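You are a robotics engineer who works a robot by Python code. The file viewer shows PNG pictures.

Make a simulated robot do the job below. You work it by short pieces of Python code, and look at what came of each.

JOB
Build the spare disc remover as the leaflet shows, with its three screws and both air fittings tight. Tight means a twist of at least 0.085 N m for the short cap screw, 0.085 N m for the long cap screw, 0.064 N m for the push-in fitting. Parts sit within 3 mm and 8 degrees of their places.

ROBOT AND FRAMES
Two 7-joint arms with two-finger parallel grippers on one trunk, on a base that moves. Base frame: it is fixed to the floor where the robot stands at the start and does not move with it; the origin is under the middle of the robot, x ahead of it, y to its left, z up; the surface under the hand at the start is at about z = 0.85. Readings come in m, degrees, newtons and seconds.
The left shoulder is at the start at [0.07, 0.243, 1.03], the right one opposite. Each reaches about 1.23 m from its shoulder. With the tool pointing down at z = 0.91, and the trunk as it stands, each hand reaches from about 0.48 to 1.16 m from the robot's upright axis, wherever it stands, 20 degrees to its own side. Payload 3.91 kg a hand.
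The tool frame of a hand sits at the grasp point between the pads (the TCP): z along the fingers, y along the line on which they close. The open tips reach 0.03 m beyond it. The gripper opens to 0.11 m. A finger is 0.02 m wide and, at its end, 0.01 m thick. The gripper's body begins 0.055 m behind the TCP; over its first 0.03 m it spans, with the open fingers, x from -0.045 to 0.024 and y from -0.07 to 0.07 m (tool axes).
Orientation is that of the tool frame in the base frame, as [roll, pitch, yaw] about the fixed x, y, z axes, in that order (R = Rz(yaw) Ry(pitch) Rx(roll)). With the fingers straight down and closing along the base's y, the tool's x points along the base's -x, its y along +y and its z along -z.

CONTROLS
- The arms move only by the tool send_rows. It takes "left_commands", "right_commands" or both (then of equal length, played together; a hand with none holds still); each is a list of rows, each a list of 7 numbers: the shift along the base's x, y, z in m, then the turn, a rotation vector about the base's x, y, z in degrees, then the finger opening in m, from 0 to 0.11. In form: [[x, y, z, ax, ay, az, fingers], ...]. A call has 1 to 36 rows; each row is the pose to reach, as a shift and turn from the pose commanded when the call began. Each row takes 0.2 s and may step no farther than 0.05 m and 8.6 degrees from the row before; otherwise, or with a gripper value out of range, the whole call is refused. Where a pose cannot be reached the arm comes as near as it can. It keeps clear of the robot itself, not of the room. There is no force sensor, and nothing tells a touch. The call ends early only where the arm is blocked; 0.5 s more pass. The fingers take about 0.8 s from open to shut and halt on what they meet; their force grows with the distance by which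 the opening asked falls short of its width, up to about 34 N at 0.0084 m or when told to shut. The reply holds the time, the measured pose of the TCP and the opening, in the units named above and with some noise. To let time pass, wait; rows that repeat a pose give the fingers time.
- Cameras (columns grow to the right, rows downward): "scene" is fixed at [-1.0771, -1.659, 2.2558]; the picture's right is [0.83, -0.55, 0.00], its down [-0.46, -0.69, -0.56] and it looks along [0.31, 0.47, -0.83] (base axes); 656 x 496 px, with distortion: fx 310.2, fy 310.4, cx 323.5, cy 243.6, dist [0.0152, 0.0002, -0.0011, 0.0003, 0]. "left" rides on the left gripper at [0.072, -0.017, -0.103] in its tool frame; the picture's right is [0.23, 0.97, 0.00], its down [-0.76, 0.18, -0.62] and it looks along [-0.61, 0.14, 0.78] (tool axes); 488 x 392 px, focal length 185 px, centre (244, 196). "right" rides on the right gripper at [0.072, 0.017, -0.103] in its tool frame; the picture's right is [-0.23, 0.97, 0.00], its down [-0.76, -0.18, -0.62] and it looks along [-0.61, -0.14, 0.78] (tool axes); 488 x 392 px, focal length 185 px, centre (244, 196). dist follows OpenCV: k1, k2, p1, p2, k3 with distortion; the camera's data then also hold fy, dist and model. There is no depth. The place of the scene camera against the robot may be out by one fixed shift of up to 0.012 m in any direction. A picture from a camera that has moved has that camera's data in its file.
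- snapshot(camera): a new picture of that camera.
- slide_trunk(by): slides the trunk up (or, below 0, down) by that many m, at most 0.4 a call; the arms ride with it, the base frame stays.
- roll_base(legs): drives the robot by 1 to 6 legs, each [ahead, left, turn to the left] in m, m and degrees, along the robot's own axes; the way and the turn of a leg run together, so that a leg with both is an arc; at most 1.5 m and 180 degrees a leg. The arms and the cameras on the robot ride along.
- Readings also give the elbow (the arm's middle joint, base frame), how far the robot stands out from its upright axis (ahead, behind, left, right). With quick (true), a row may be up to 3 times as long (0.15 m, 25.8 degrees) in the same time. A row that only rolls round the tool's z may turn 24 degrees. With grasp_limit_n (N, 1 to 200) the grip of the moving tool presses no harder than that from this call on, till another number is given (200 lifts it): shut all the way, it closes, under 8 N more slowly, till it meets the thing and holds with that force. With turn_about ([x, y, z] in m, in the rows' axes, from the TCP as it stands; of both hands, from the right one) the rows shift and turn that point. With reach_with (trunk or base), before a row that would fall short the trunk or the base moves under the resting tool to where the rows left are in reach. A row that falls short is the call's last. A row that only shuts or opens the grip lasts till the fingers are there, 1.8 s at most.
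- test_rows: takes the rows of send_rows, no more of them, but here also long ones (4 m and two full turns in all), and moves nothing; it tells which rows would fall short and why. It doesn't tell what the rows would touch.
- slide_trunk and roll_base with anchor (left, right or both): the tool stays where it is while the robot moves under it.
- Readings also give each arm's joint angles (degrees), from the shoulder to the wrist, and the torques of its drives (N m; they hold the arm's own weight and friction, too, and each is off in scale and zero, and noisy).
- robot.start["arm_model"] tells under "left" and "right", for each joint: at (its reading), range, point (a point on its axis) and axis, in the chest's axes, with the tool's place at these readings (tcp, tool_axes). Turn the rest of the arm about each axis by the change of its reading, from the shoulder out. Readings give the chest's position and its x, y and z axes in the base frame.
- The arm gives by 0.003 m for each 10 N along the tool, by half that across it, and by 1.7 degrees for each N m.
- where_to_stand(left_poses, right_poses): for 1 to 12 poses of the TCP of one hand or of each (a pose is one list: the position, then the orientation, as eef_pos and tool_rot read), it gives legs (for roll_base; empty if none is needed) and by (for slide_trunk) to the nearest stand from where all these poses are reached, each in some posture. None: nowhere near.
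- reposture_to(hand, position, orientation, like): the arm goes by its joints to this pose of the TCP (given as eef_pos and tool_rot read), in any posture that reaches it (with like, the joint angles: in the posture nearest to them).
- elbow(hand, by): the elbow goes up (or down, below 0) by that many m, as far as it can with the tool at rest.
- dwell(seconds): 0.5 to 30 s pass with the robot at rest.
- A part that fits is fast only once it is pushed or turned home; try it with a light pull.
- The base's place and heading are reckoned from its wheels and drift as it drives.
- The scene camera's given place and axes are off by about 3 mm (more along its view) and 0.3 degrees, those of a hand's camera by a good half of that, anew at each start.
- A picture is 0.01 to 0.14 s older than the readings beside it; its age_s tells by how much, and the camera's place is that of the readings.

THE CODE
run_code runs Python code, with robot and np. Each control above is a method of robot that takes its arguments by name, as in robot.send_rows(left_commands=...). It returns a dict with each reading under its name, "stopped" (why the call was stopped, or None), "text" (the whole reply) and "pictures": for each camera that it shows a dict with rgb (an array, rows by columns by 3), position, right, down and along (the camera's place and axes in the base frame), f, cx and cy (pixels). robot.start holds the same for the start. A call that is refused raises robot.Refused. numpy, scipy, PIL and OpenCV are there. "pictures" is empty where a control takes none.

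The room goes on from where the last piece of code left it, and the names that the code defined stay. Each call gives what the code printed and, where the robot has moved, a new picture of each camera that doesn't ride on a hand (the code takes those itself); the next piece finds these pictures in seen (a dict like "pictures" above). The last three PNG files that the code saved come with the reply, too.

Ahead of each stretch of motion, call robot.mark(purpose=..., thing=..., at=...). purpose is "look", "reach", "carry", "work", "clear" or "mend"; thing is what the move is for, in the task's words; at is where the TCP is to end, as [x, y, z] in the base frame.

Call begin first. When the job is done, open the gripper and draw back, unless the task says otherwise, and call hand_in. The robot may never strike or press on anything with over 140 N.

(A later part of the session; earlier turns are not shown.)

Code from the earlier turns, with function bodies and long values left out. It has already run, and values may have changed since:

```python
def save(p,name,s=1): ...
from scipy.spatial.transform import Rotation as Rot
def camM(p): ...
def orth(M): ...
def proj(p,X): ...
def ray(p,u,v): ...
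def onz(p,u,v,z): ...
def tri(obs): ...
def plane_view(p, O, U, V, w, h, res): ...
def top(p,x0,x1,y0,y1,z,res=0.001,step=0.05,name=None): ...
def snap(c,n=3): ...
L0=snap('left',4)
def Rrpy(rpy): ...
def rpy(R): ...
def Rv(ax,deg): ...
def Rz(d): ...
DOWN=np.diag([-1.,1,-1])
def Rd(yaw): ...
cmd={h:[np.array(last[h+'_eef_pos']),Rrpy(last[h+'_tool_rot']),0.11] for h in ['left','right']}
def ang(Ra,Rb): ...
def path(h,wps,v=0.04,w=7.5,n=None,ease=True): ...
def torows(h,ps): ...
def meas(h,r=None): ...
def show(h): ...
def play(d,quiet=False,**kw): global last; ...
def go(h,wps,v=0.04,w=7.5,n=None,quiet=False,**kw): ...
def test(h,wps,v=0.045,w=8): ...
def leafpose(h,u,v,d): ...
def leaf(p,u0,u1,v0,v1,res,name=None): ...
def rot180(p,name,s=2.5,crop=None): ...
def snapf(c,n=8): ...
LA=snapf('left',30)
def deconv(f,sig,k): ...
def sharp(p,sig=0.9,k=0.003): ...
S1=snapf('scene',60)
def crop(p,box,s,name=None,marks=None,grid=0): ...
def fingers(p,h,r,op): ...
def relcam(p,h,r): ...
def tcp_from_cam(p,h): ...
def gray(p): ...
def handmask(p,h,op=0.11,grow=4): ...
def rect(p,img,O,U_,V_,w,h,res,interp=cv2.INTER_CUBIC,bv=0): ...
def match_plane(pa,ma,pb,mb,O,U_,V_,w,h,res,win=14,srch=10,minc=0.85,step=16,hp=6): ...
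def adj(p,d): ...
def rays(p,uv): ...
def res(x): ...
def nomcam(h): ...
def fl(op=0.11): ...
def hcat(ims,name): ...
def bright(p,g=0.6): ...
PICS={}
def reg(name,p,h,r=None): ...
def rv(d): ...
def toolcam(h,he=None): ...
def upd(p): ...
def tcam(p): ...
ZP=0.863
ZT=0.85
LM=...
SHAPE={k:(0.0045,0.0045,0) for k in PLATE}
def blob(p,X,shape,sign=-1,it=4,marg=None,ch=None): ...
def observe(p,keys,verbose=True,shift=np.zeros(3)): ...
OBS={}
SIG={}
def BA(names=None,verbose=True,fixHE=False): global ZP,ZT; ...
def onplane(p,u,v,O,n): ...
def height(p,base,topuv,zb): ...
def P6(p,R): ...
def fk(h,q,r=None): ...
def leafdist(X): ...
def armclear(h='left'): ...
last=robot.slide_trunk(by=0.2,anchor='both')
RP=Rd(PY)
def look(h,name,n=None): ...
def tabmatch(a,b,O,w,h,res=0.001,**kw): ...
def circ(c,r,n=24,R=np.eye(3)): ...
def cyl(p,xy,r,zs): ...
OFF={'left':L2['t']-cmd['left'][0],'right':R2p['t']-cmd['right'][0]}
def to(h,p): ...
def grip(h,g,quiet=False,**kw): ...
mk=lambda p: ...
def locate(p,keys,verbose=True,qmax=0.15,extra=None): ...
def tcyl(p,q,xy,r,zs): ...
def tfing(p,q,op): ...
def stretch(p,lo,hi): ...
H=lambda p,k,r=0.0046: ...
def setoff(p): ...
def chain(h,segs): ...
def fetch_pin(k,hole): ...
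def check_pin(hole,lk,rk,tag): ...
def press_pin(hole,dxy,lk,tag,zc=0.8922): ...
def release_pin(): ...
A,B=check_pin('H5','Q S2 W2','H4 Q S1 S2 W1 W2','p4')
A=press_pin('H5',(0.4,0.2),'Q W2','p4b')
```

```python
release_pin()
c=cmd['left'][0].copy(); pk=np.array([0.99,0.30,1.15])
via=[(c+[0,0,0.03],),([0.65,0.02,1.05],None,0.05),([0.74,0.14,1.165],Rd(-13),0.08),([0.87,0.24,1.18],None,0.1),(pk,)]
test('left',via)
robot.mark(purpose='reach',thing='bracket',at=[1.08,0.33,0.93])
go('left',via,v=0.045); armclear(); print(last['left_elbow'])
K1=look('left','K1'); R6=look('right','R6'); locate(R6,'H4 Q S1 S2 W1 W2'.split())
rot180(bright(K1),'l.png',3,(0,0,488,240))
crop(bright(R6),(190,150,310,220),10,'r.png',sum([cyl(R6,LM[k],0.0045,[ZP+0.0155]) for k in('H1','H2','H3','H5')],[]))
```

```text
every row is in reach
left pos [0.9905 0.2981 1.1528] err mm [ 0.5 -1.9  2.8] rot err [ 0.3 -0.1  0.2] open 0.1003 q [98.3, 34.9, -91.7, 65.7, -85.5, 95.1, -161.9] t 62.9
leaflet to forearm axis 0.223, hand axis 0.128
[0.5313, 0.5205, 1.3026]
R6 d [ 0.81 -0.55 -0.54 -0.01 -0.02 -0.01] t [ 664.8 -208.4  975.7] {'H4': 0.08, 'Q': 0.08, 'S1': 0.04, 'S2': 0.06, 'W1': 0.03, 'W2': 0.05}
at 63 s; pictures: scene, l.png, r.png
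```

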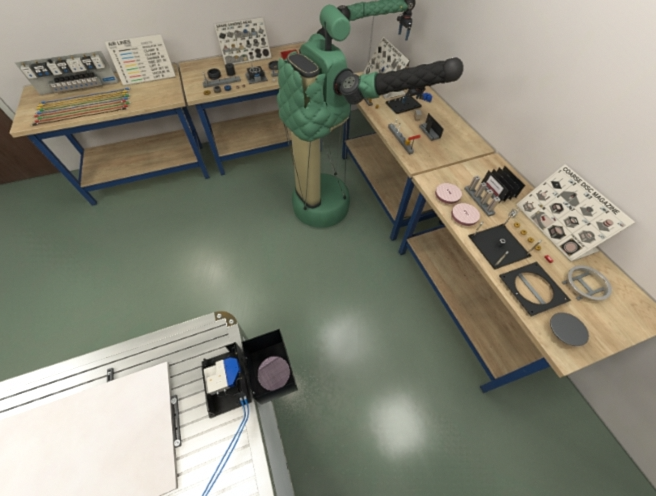

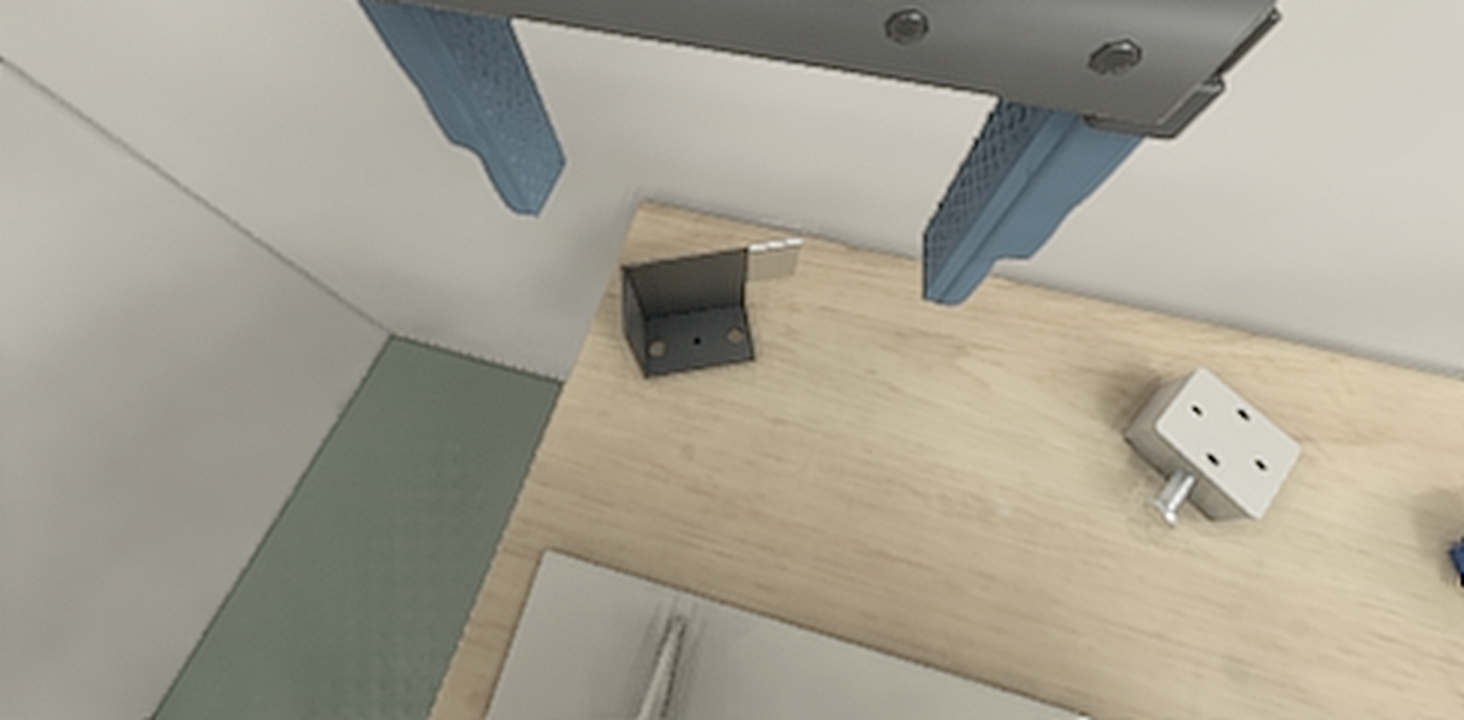

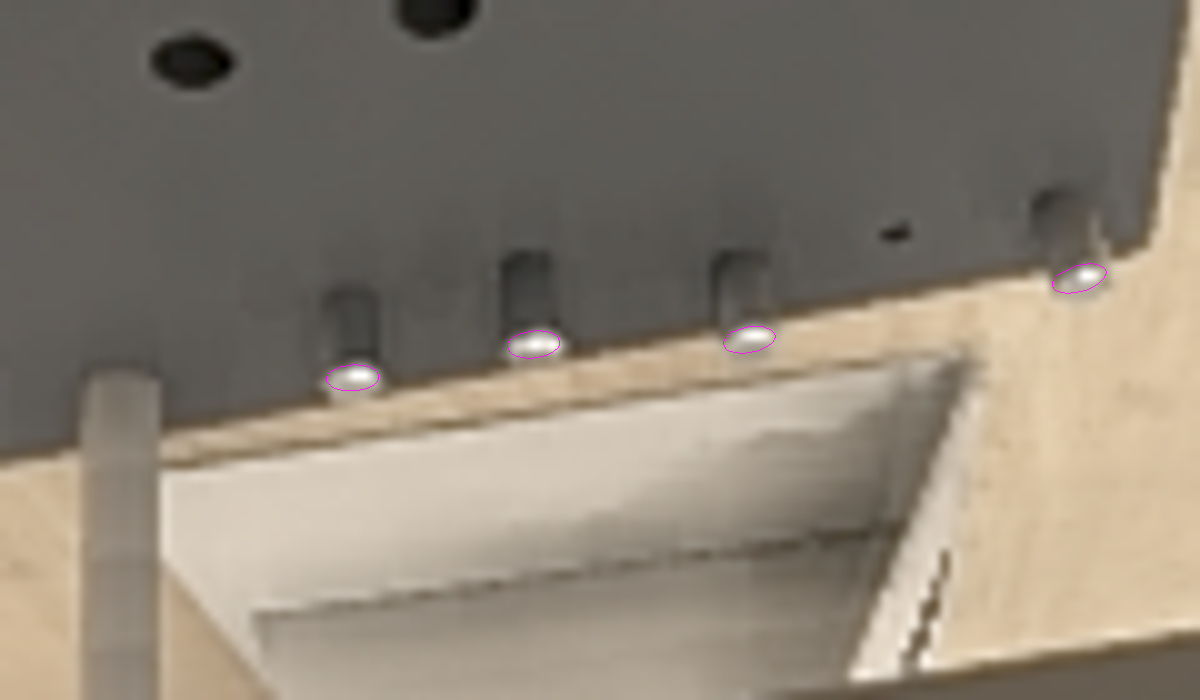

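```python
K1=look('left','K1',60); K1['rgb']=deconv(K1['flt'],0.9,0.002)
crop(bright(K1),(212,106,292,168),16,'l.png',None,5)
top(bright(K1),0.93,1.2,0.2,0.5,ZT+0.006,res=0.0003,step=0.02,name='a.png')
rot180(sharp(LA,0.9,0.002),'b.png',14,(200,78,282,160))
```

```text
at 63 s; pictures: l.png, a.png, b.png
```

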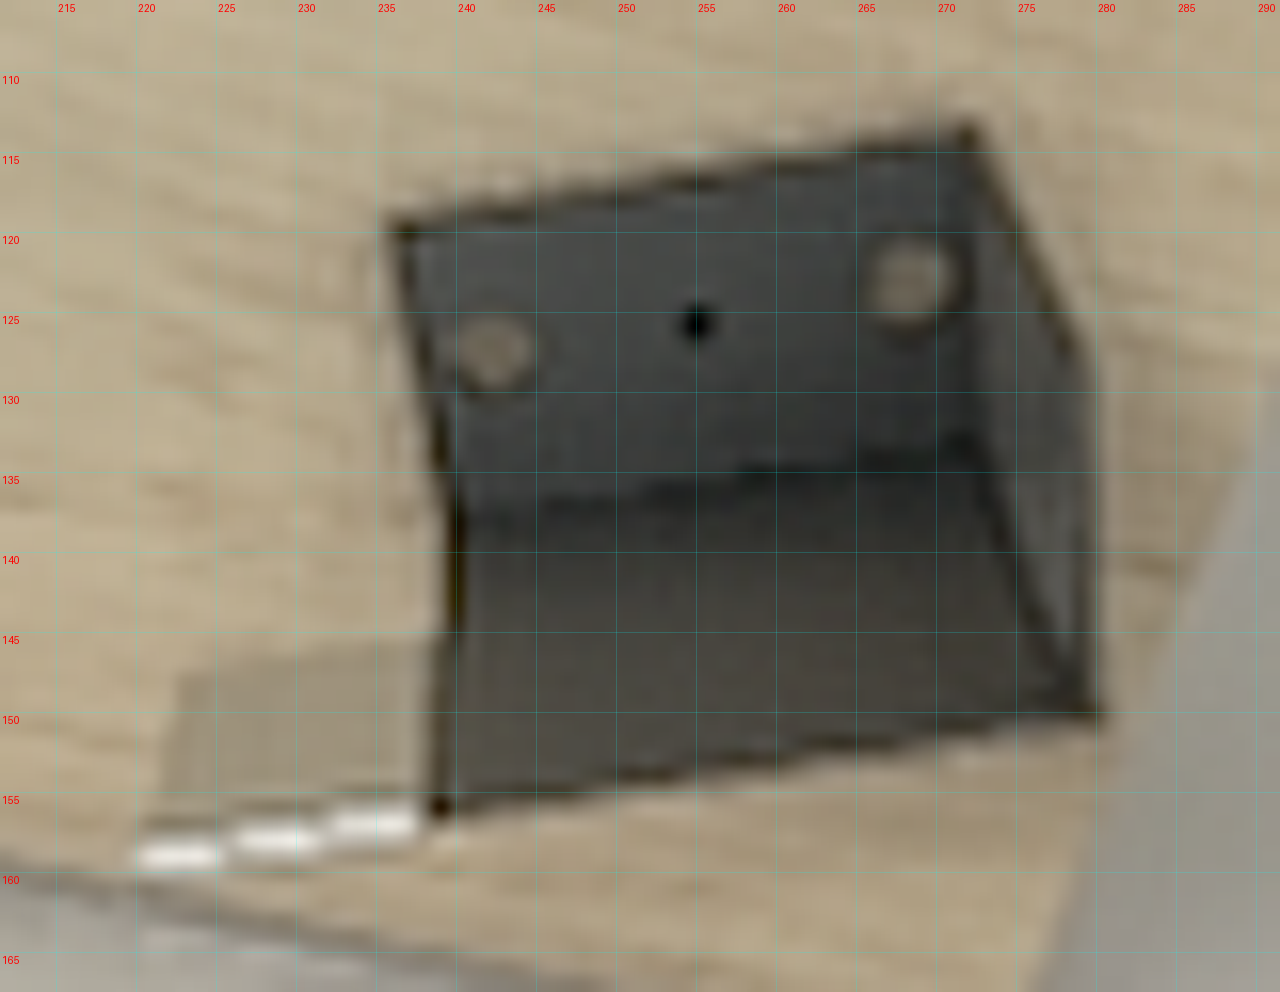

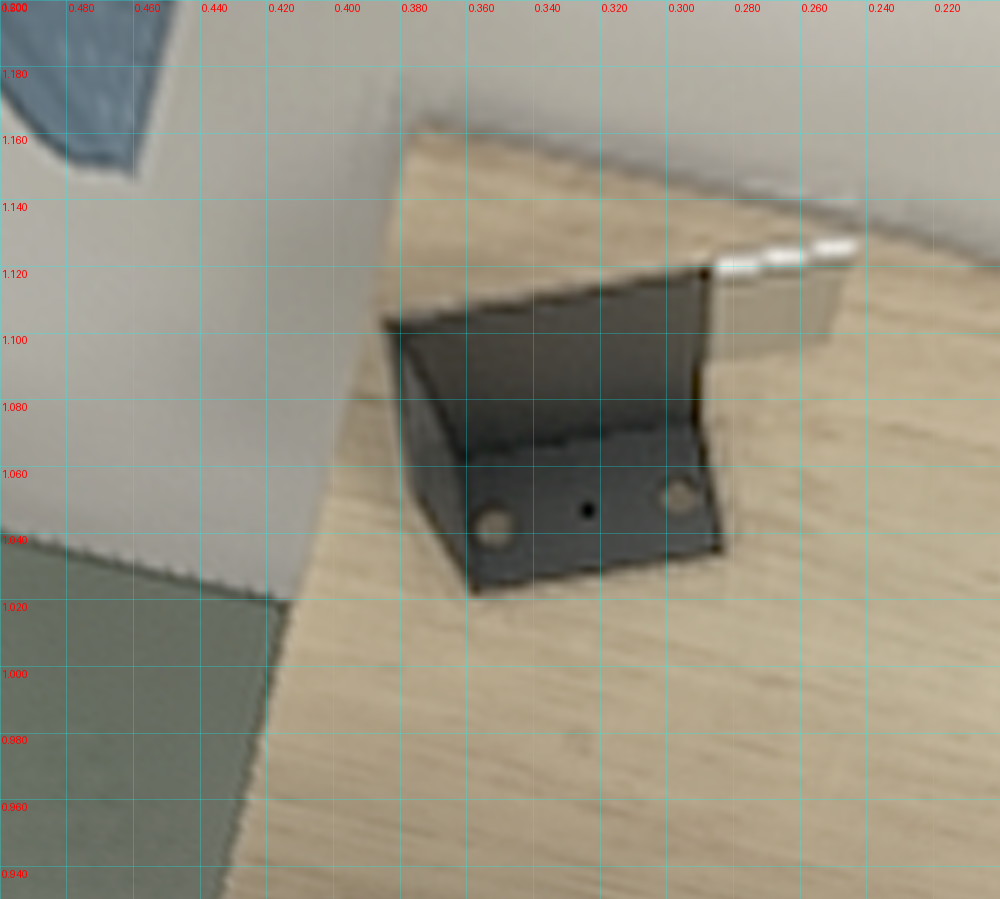

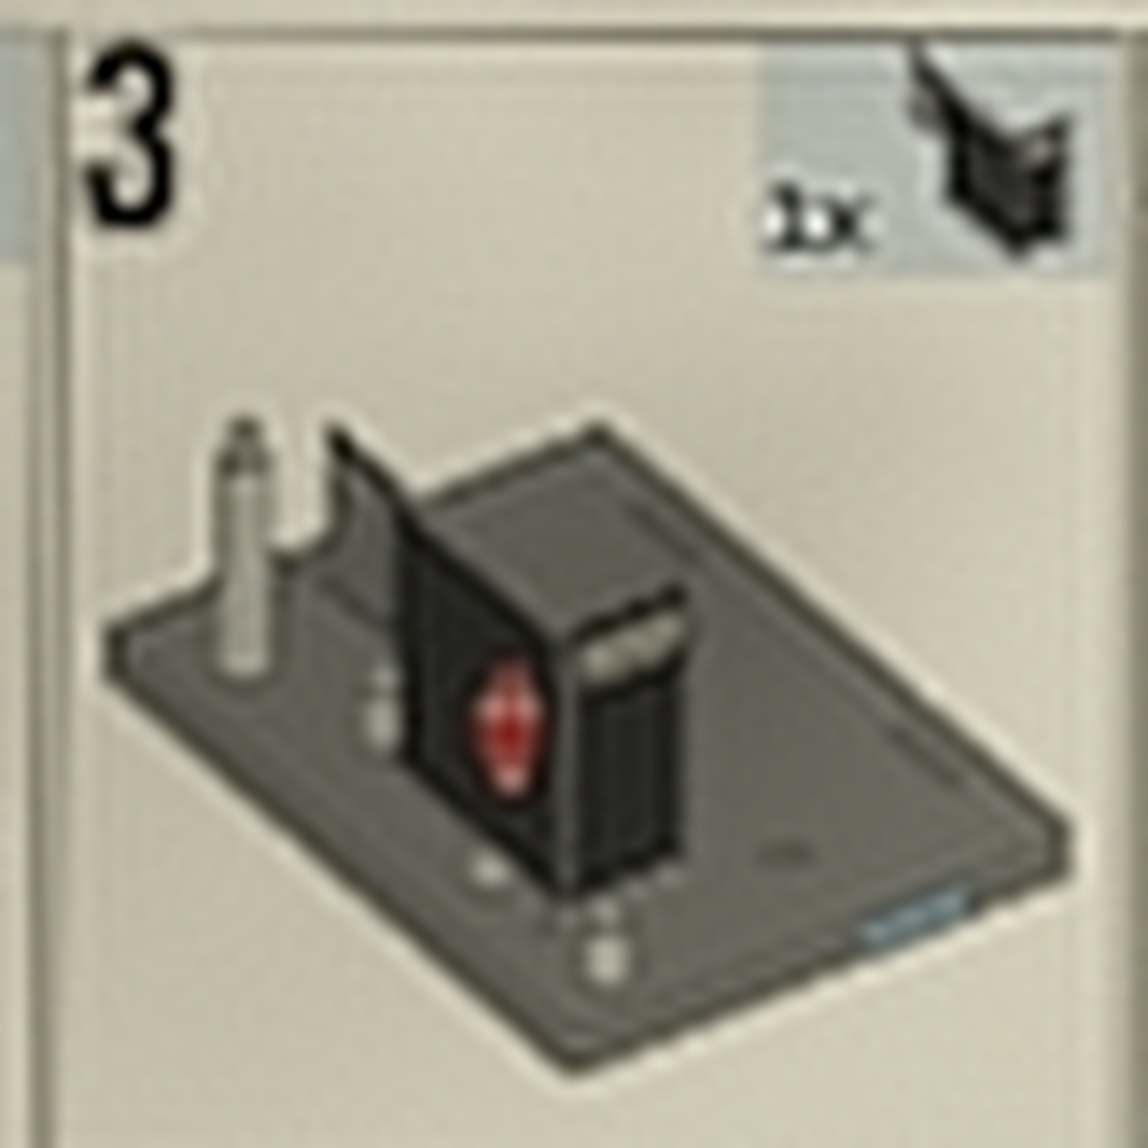

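```python
b,t=height(K1,(272.3,113.2),(279.2,128.5),ZT); print(b,t)
print(onz(K1,280.3,150.5,t[2]),onz(K1,238.5,156.5,t[2]),onz(K1,220,159,t[2]))
robot.mark(purpose='reach',thing='bracket',at=[1.043,0.36,0.955])
last=robot.elbow(hand='left',by=0.16); show('left'); print(last['left_elbow'],last['stopped'])
RB=Rd(9.7)
test('left',[([1.043,0.36,1.05],RB,0.03),([1.043,0.36,0.95],RB,0.03)])
```

```text
[1.0231705  0.35880556 0.84770749] [1.02311803 0.35889636 0.9407556 ]
[1.06289031 0.36591421 0.9407556 ] [1.07516368 0.28962467 0.9407556 ] [1.0804435  0.25481969 0.9407556 ]
left pos [0.9904 0.2978 1.1529] err mm [ 0.4 -2.2  2.9] rot err [ 0.3 -0.1  0.2] open 0.1003 q [120.4, 25.9, -138.4, 65.6, -50.3, 74.0, -170.5] t 64.8
[0.5101, 0.4579, 1.4619] None
every row is in reach
at 65 s; pictures: scene
```

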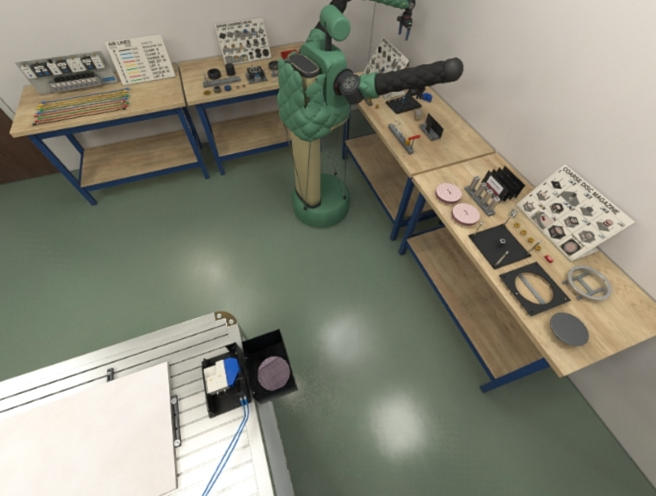

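```python
OFF['left']=np.array([0.0004,-0.002,0.003])
go('left',[(to('left',[1.042,0.361,1.03]),RB,0.035),(to('left',[1.042,0.361,0.99]),RB,0.03)],v=0.035); armclear(); print(last['left_elbow'])
K2=look('left','K2',40)
crop(bright(K2),(130,85,290,215),8,'l.png',None,10)
```

```text
left pos [1.0419 0.3632 0.9906] err mm [0.3 0.2 3.6] rot err [ 0.3  0.1 -0. ] open 0.0302 q [100.9, 28.7, -122.9, 52.1, -65.2, 74.7, -153.0] t 67.2
leaflet to forearm axis 0.110, hand axis 0.156
[0.5543, 0.4728, 1.3056]
at 67 s; pictures: scene, l.png
```

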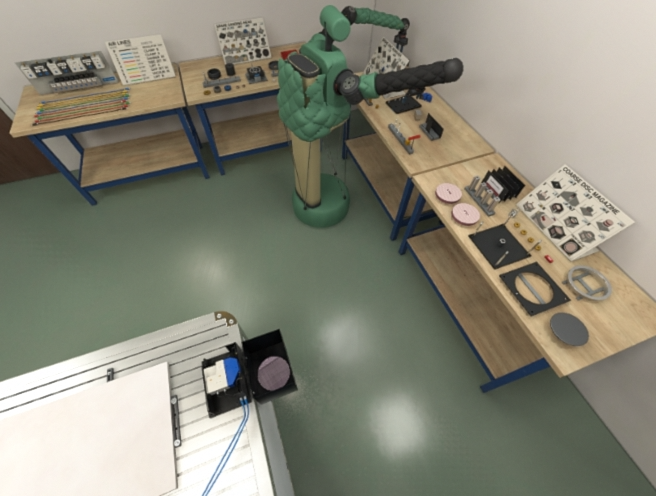

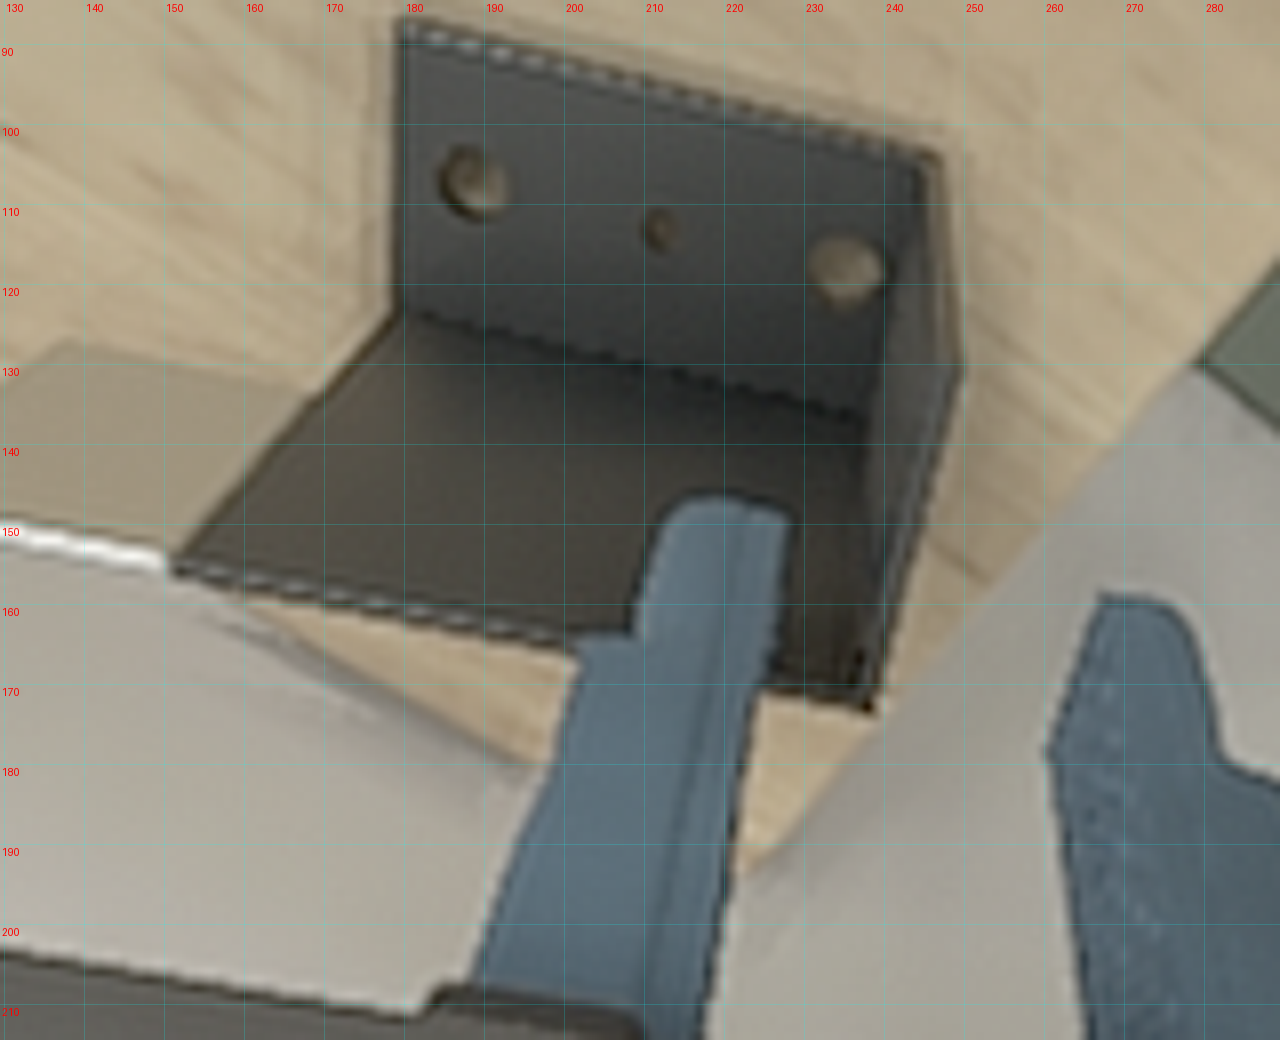

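```python
pairs=dict(topcorner=((280.3,150.6),(238.7,173.6)),topfree=((238.4,156.6),(150.3,156.0)),endtop=((279.8,129.3),(250.3,130)),footc=((236,119.2),(178.8,88.0)),h3=((242.4,127.4),(188.7,107.3)),h4=((255.1,125.6),(212.1,113.2)),h5=((268.3,122.8),(235.2,118.3)),inner=((240,137.6),(179,122.5)),blade=((222.6,147.7),(137.7,126.8)))
for k,(a,b) in pairs.items():
    X,e=tri([(K1,*a),(K2,*b)]); print(k,np.round(X,4),e,np.round(onz(K2,*b,0.941 if 'top' in k else ZT+0.005),4))
print(K2['t'],setoff(K2))
```

```text
topcorner [1.0655 0.3673 0.9357] [array([0.1, 0. ]), array([-0.2, -0.1])] [1.0624 0.3665 0.941 ]
topfree [1.0712 0.2895 0.9484] [array([-0.1, -0.2]), array([0.1, 0.4])] [1.0757 0.2871 0.941 ]
endtop [0.9998 0.347  1.0107] [array([ 0.7, -0.5]), array([-2.4,  0.6])] [1.0203 0.3597 0.941 ]
footc [1.0318 0.2834 0.8627] [array([-0.1,  0.3]), array([ 0.3, -0.6])] [1.035  0.2811 0.8527]
h3 [1.049  0.2967 0.8586] [array([ 0., -0.]), array([-0.,  0.])] [1.0508 0.2957 0.8527]
h4 [1.0455 0.3236 0.8567] [array([ 0. , -0.1]), array([-0.1,  0.2])] [1.0464 0.3235 0.8527]
h5 [1.0415 0.3517 0.8513] [array([ 0., -0.]), array([-0.,  0.])] [1.0411 0.3517 0.8527]
inner [1.0665 0.2916 0.8695] [array([-0. , -0.2]), array([-0. ,  0.3])] [1.0731 0.2883 0.8527]
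blade [1.0804 0.2551 0.8892] [array([-0.1, -0.3]), array([0. , 0.6])] [1.0987 0.2409 0.8527]
[1.0414475  0.36309074 0.99040001] [-0.2  0.1  3.4]
at 67 s; pictures: none, as the robot has not moved
```

```python
pg=np.array([1.0412,0.3617,0.949])
go('left',[(to('left',pg),RB,0.016)],v=0.018); armclear()
grip('left',0.0)
K3=look('left','K3',40)
crop(bright(K3),(130,85,290,215),8,'l.png',None,10)
```

```text
left pos [1.0403 0.3621 0.9484] err mm [-1.1  0.5  2.8] rot err [-0. -0. -0.] open 0.0162 q [98.0, 28.4, -122.4, 51.2, -66.0, 72.4, -153.1] t 68.9
leaflet to forearm axis 0.075, hand axis 0.157
left pos [1.0408 0.3619 0.9487] err mm [-0.6  0.3  3.1] rot err [ 0.1  0.1 -0.1] open 0.0026 q [97.9, 28.2, -122.4, 50.9, -65.9, 72.6, -153.3] t 69.2
at 69 s; pictures: scene, l.png
```

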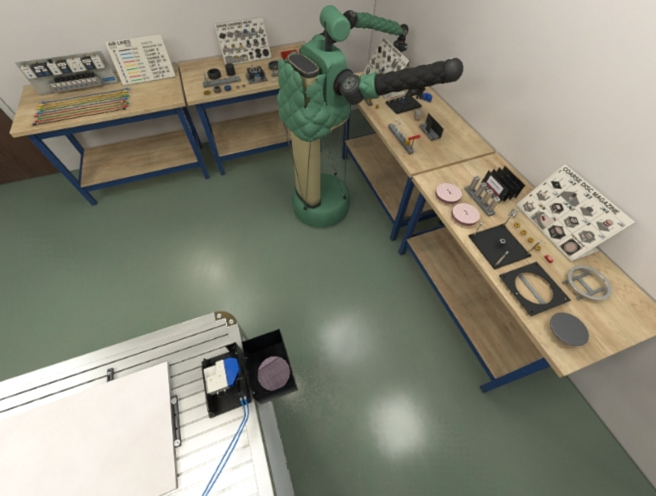

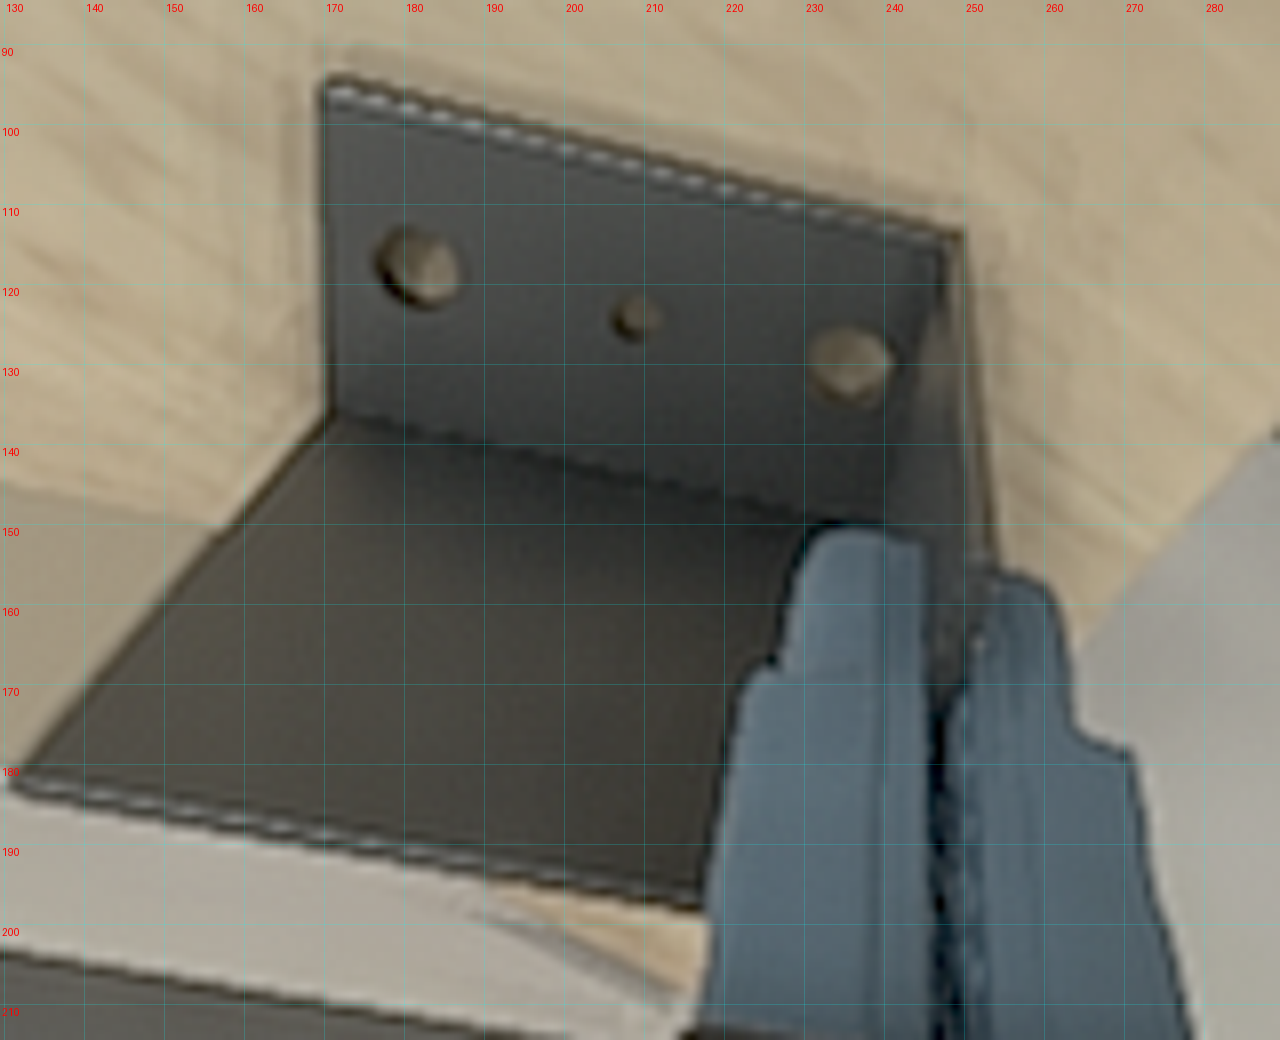

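```python
def intool(p,X): return (np.array(X)-p['t'])@p['R']
bh={k:intool(K3,onz(K3,*uv,ZT+0.0035)) for k,uv in dict(h3=(181.6,118.1),h4=(209,124.4),h5=(235.8,130.3)).items()}
print({k:np.round(v*1000,1) for k,v in bh.items()},np.linalg.norm(bh['h3']-bh['h5']),np.linalg.norm(LM['H3']-LM['H5']))
def yawof(v): return np.degrees(np.arctan2(v[1],v[0]))
yw=yawof(LM['H3']-LM['H5'])-yawof(DOWN@(bh['h3']-bh['h5'])); print(yw)
RBP=Rd(yw); ph=(LM['H3']+LM['H5'])/2-RBP@(bh['h3']+bh['h5'])/2; zseat=ph[2]+0.0035; ph[2]=zseat+0.0155+0.005; print(ph,zseat)
c=cmd['left'][0].copy(); OFF['left']=np.array([-0.0004,0,0.0033]); e=to('left',ph)
segs=[([(c+[0,0,0.015],)],dict(n=1)),([([1.02,0.34,1.10],),([0.98,0.30,1.21],Rd(20)),([0.89,0.21,1.255],Rd(40)),([0.74,0.06,1.25],Rd(70)),([0.63,-0.04,1.15],RBP),(e+[0,-0.008,0.05],)],dict(v=0.048,ease=False)),([(e+[0,0,0.015],)],dict(n=1)),([(e+[0,0,0.004],)],dict(n=1)),([(e,)],dict(n=1))]
ps=chain('left',segs); print(len(ps),robot.test_rows(left_commands=torows('left',ps))['text'])
robot.mark(purpose='carry',thing='bracket',at=[ph[0],ph[1],zseat])
play({'left':ps}); armclear()
K4=look('left','K4',40); R7=look('right','R7')
crop(bright(K4),(110,55,290,185),8,'l.png',None,10); crop(bright(R7),(190,140,330,230),10,'r.png',None,10)
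```

```text
{'h3': array([  1.4, -66.7,  97.3]), 'h4': array([  1.4, -38.4,  97.4]), 'h5': array([ 1.7, -9.7, 97.4])} 0.056983049588300985 0.0562295894629164
80.84816638931174
[ 0.61577548 -0.02742945  0.98470529] 0.9642052897815091
24 every row is in reach
left pos [ 0.6158 -0.0282  0.9867] err mm [-0.4 -0.8  5.3] rot err [ 0.1  0.4 -0.2] open 0.0027 q [121.3, 15.9, -130.7, 117.9, -72.9, 50.8, -14.5] t 74.6
leaflet to forearm axis 0.196, hand axis 0.114
at 75 s; pictures: scene, l.png, r.png
```

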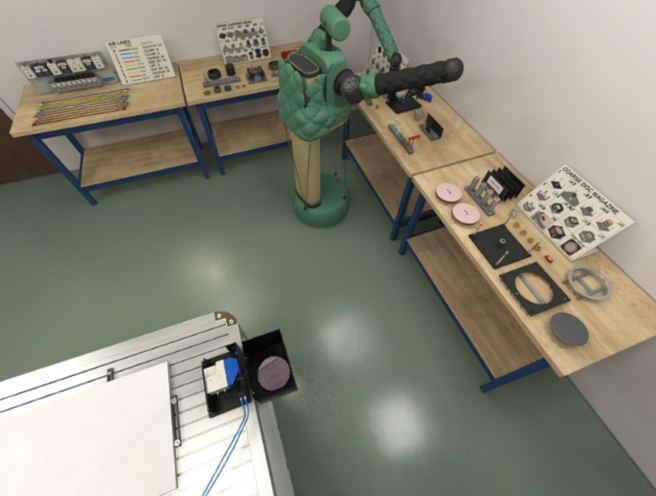

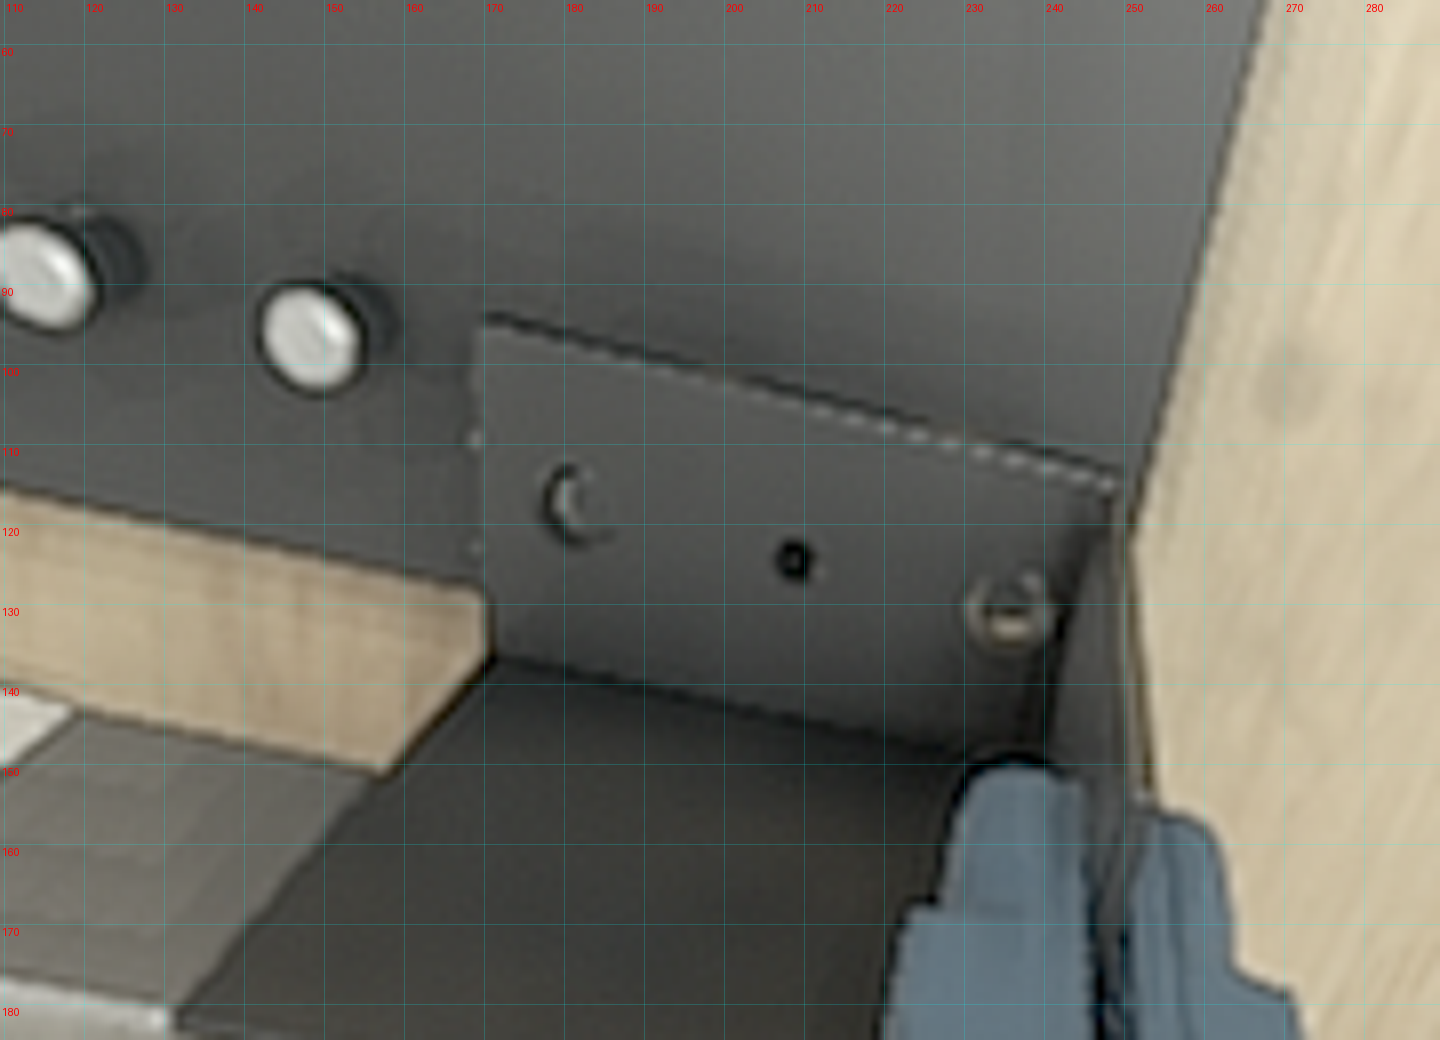

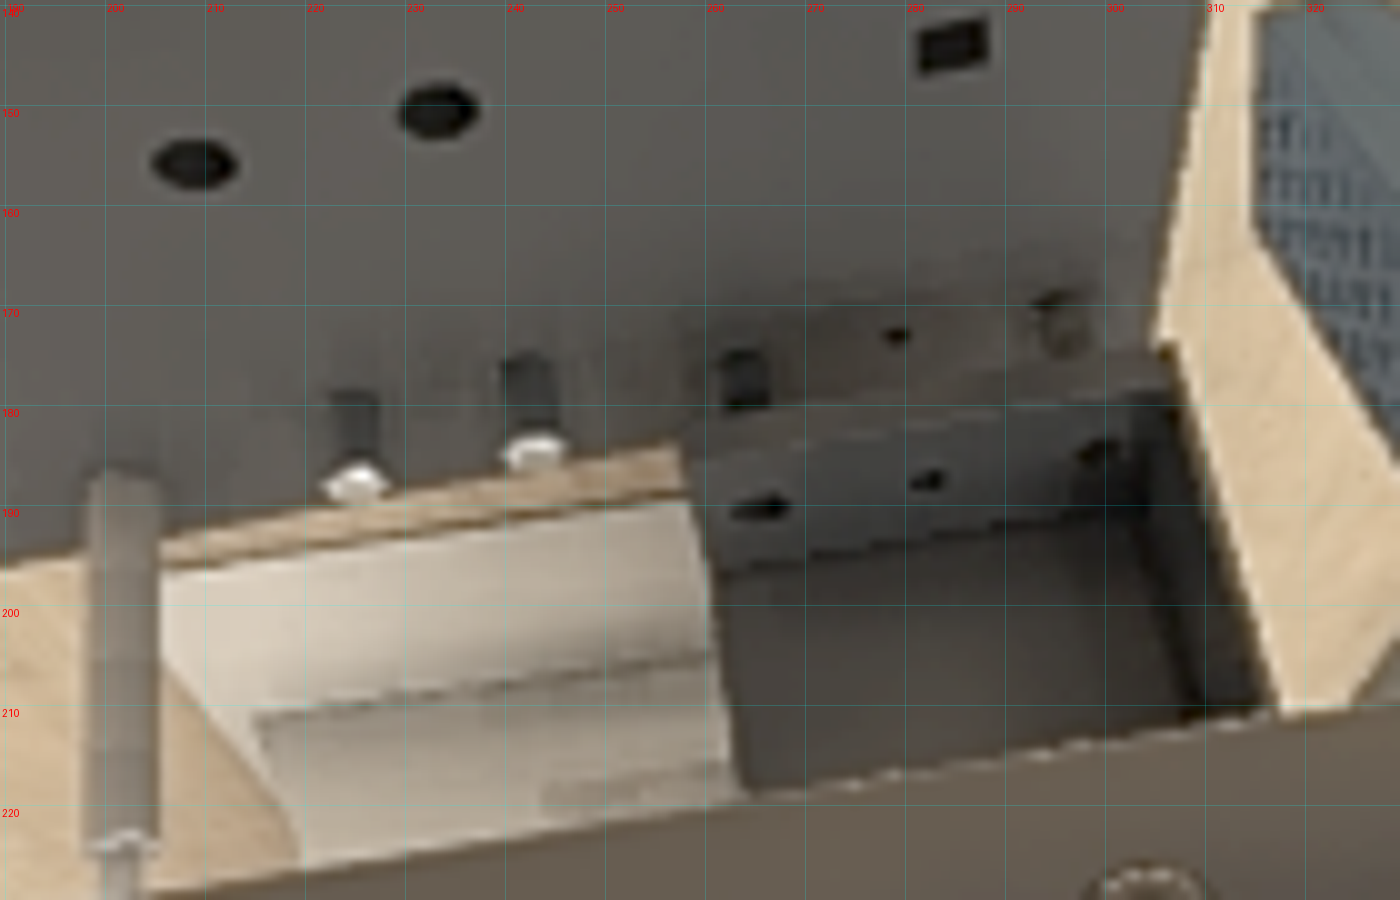

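```python
locate(K4,'S1 S2 Q W1 W2'.split()); locate(R7,'Q S1 S2 W1 W2 H4'.split())
for k in ['H1','H2']:
    b=blob(K4,LM[k]+[0,0,0.0158],(0.0045,0.0045,0),sign=1); print(k,'top',np.round((b[0]-LM[k])*1000,1),b[2])
for k,H_,a,b in [('h3','H3',(181.6,118.1),(265.6,190.3)),('h4','H4',(209,124.4),(282.2,187.6)),('h5','H5',(235.8,130.3),(299,184.7))]:
    X,e=tri([(K4,*a),(R7,*b)]); print(k,np.round((X-LM[H_])*1000,1),e,'model',np.round((K4['t']+K4['R']@bh[k]-LM[H_])*1000,1))
print(setoff(K4),np.round(np.degrees(Rot.from_matrix(K4['R']@RBP.T).as_rotvec()),2))
```

```text
skip S2 0.34
K4 d [ 1.25 -0.78  0.05 -0.02 -0.02  0.01] t [617.1 -28.9 986.1] {'Q': 0.02}
R7 d [ 0.59 -0.84 -0.18 -0.04 -0.03  0.01] t [ 664.9 -208.9  975.7] {'Q': 0.05, 'S1': 0.02, 'S2': 0.17, 'W1': 0.02, 'W2': 0.04, 'H4': 0.06}
H1 top [ 0.6  0.1 15.8] 0.010182801452663693
H2 top [ 0.8 -0.1 15.8] 0.010088586923215117
h3 [-0.5 -3.2 30.2] [array([-0., -0.]), array([ 0., -0.])] model [ 1.  -1.6 25. ]
h4 [-0.  -3.1 30.7] [array([0.1, 0. ]), array([-0.,  0.])] model [ 0.9 -1.3 25.2]
h5 [ 0.4 -3.2 30.9] [array([-0.2, -0. ]), array([ 0.1, -0. ])] model [ 0.3 -1.3 25.3]
[ 1.  -1.5  4.7] [ 0.11  0.41 -0.18]
at 75 s; pictures: none, as the robot has not moved
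```

```python
for i in '1235':
    LM['T'+i]=LM['H'+i]+[0,0,0.0158]; SHAPE['T'+i]=(0.0045,0.0045,0); SIG['T'+i]=0.25
ex={k:blob(K4,LM[k],SHAPE[k],sign=1)[1] for k in['T1','T2']}
locate(K4,['Q'],extra=ex)
bh={k:intool(K3,onz(K3,*uv,ZT+0.008)) for k,uv in dict(h3=(181.7,118.1),h4=(209,124.4),h5=(235.8,130.5)).items()}
print({k:np.round(v*1000,1) for k,v in bh.items()},np.linalg.norm(bh['h3']-bh['h5']))
for k,H_,a,b in [('h3','H3',(181.7,118.1),(265.6,190.3)),('h4','H4',(209,124.4),(282.2,187.6)),('h5','H5',(235.8,130.5),(299,184.7))]:
    X,e=tri([(K4,*a),(R7,*b)]); print(k,np.round((X-LM[H_])*1000,1),e,'model',np.round((K4['t']+K4['R']@bh[k]-LM[H_])*1000,1))
mk=lambda p:sum([tcyl(p,K4,bh[k][:2],0.005,[bh[k][2]]) for k in('h3','h5')],[])
mp=lambda p:sum([cyl(p,LM[k],0.0048,[LM[k][2]]) for k in('T3','T5')],[])
crop(stretch(K4,0,130),(165,100,255,145),14,'l.png',mk(K4)+mp(K4)); crop(stretch(R7,0,100),(250,160,320,205),18,'r.png',mk(R7)+mp(R7))
```

```text
K4 d [ 1.16 -0.77 -0.77 -0.02 -0.01  0.07] t [617.1 -28.9 985.3] {'Q': 0.1, 'T1': 0.05, 'T2': 0.41}
{'h3': array([  2.9, -65.5,  92.8]), 'h4': array([  3. , -38. ,  92.9]), 'h5': array([ 3.1, -9.8, 92.9])} 0.05563684090535122
h3 [-0.7 -3.4 30.3] [array([-0.2, -0. ]), array([ 0.1, -0.1])] model [-0.5 -2.9 28.7]
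h4 [-0.1 -3.4 30.9] [array([-0.1, -0. ]), array([ 0., -0.])] model [ 0.1 -2.8 28.8]
h5 [ 0.4 -3.3 31. ] [array([-0.3, -0. ]), array([ 0.2, -0. ])] model [ 0.1 -2.6 29. ]
at 75 s; pictures: l.png, r.png
```

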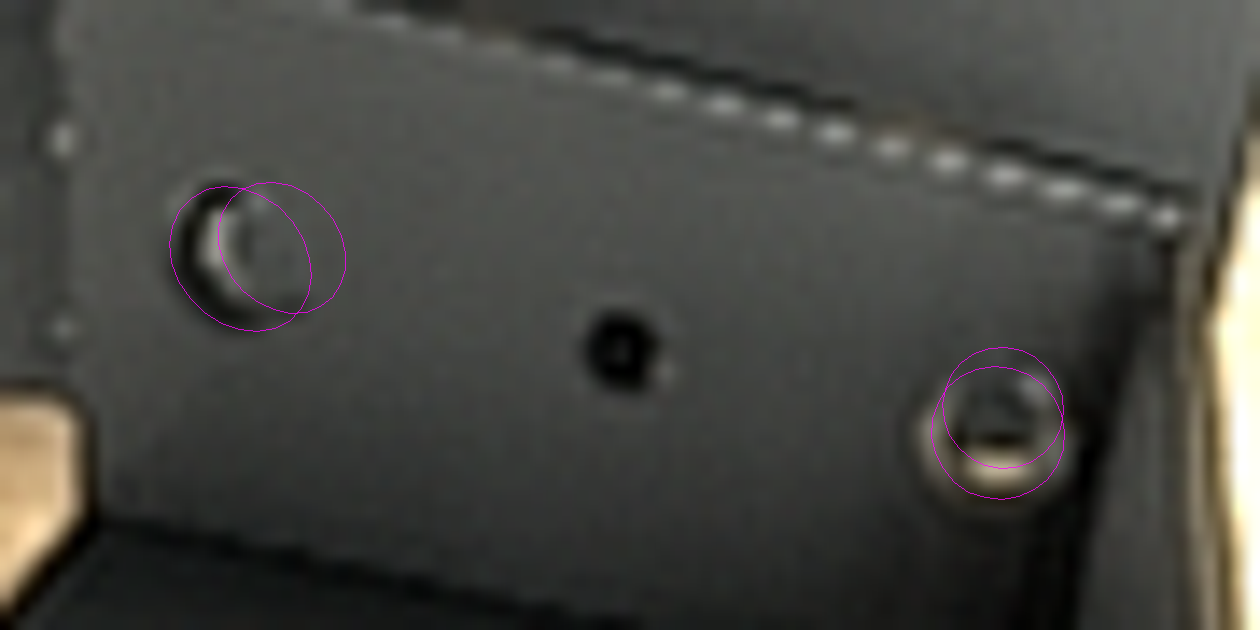

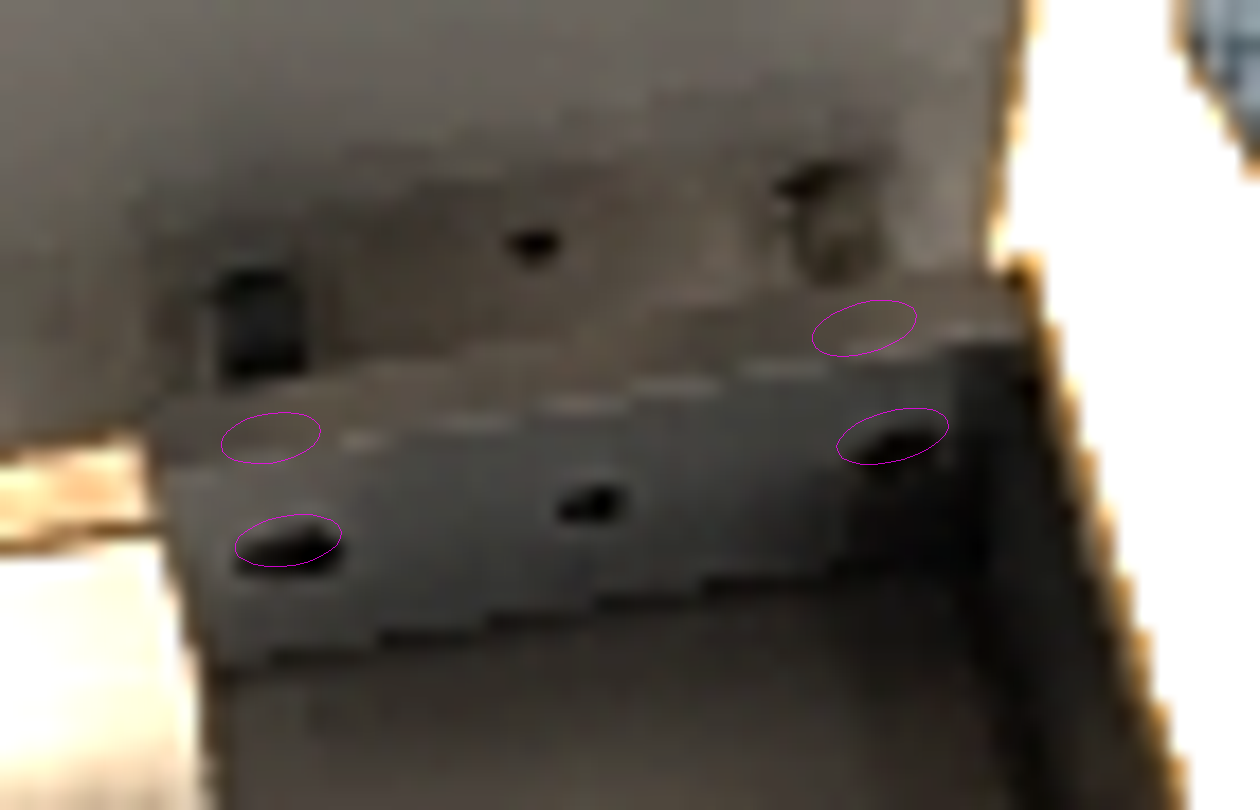

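```python
c=cmd['left'][0]+np.array([0.0002,0.003,0]); tq0=np.array(last['left_joint torques'])
play({'left':[(c-[0,0,z],RBP,0) for z in (0.002,0.004,0.007,0.011)]})
print(np.round(np.array(last['left_joint torques'])-tq0,1))
K5=look('left','K5',30); R8=look('right','R8'); locate(R8,'Q S1 S2 W1 W2'.split())
ex={k:blob(K5,LM[k],SHAPE[k],sign=1)[1] for k in['T1','T2']}; locate(K5,['Q'],extra=ex)
print({k:np.round((K5['t']+K5['R']@bh[k]-LM[k.upper()])*1000,1) for k in bh},np.round((K5['t']-cmd['left'][0]-OFF['left'])*1000,1))
crop(stretch(K5,0,150),(165,100,255,145),14,'l.png'); crop(stretch(R8,0,100),(250,160,320,205),18,'r.png')
```

```text
left pos [ 0.6148 -0.0258  0.974 ] err mm [-1.6 -1.4  3.6] rot err [ 0.2  0.1 -0.1] open 0.0027 q [118.1, 17.7, -128.6, 118.0, -76.9, 53.4, -12.5] t 76.3
[ 0.9  0.1  0.5  0.9  0.  -0.  -0.1]
R8 d [ 0.71 -0.58 -0.36 -0.02 -0.02  0.  ] t [ 664.8 -209.1  975.7] {'Q': 0.08, 'S1': 0.02, 'S2': 0.14, 'W1': 0.04, 'W2': 0.0}
K5 d [ 2.14  0.42 -1.13  0.02 -0.01 -0.01] t [617.1 -25.9 973. ] {'Q': 0.07, 'T1': 0.04, 'T2': 0.27}
{'h3': array([ 0. ,  0.3, 16.7]), 'h4': array([ 0.7,  0.5, 16.7]), 'h5': array([ 0.7,  0.6, 16.7])} [-0.3  0.  -2.2]
at 76 s; pictures: scene, l.png, r.png
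```

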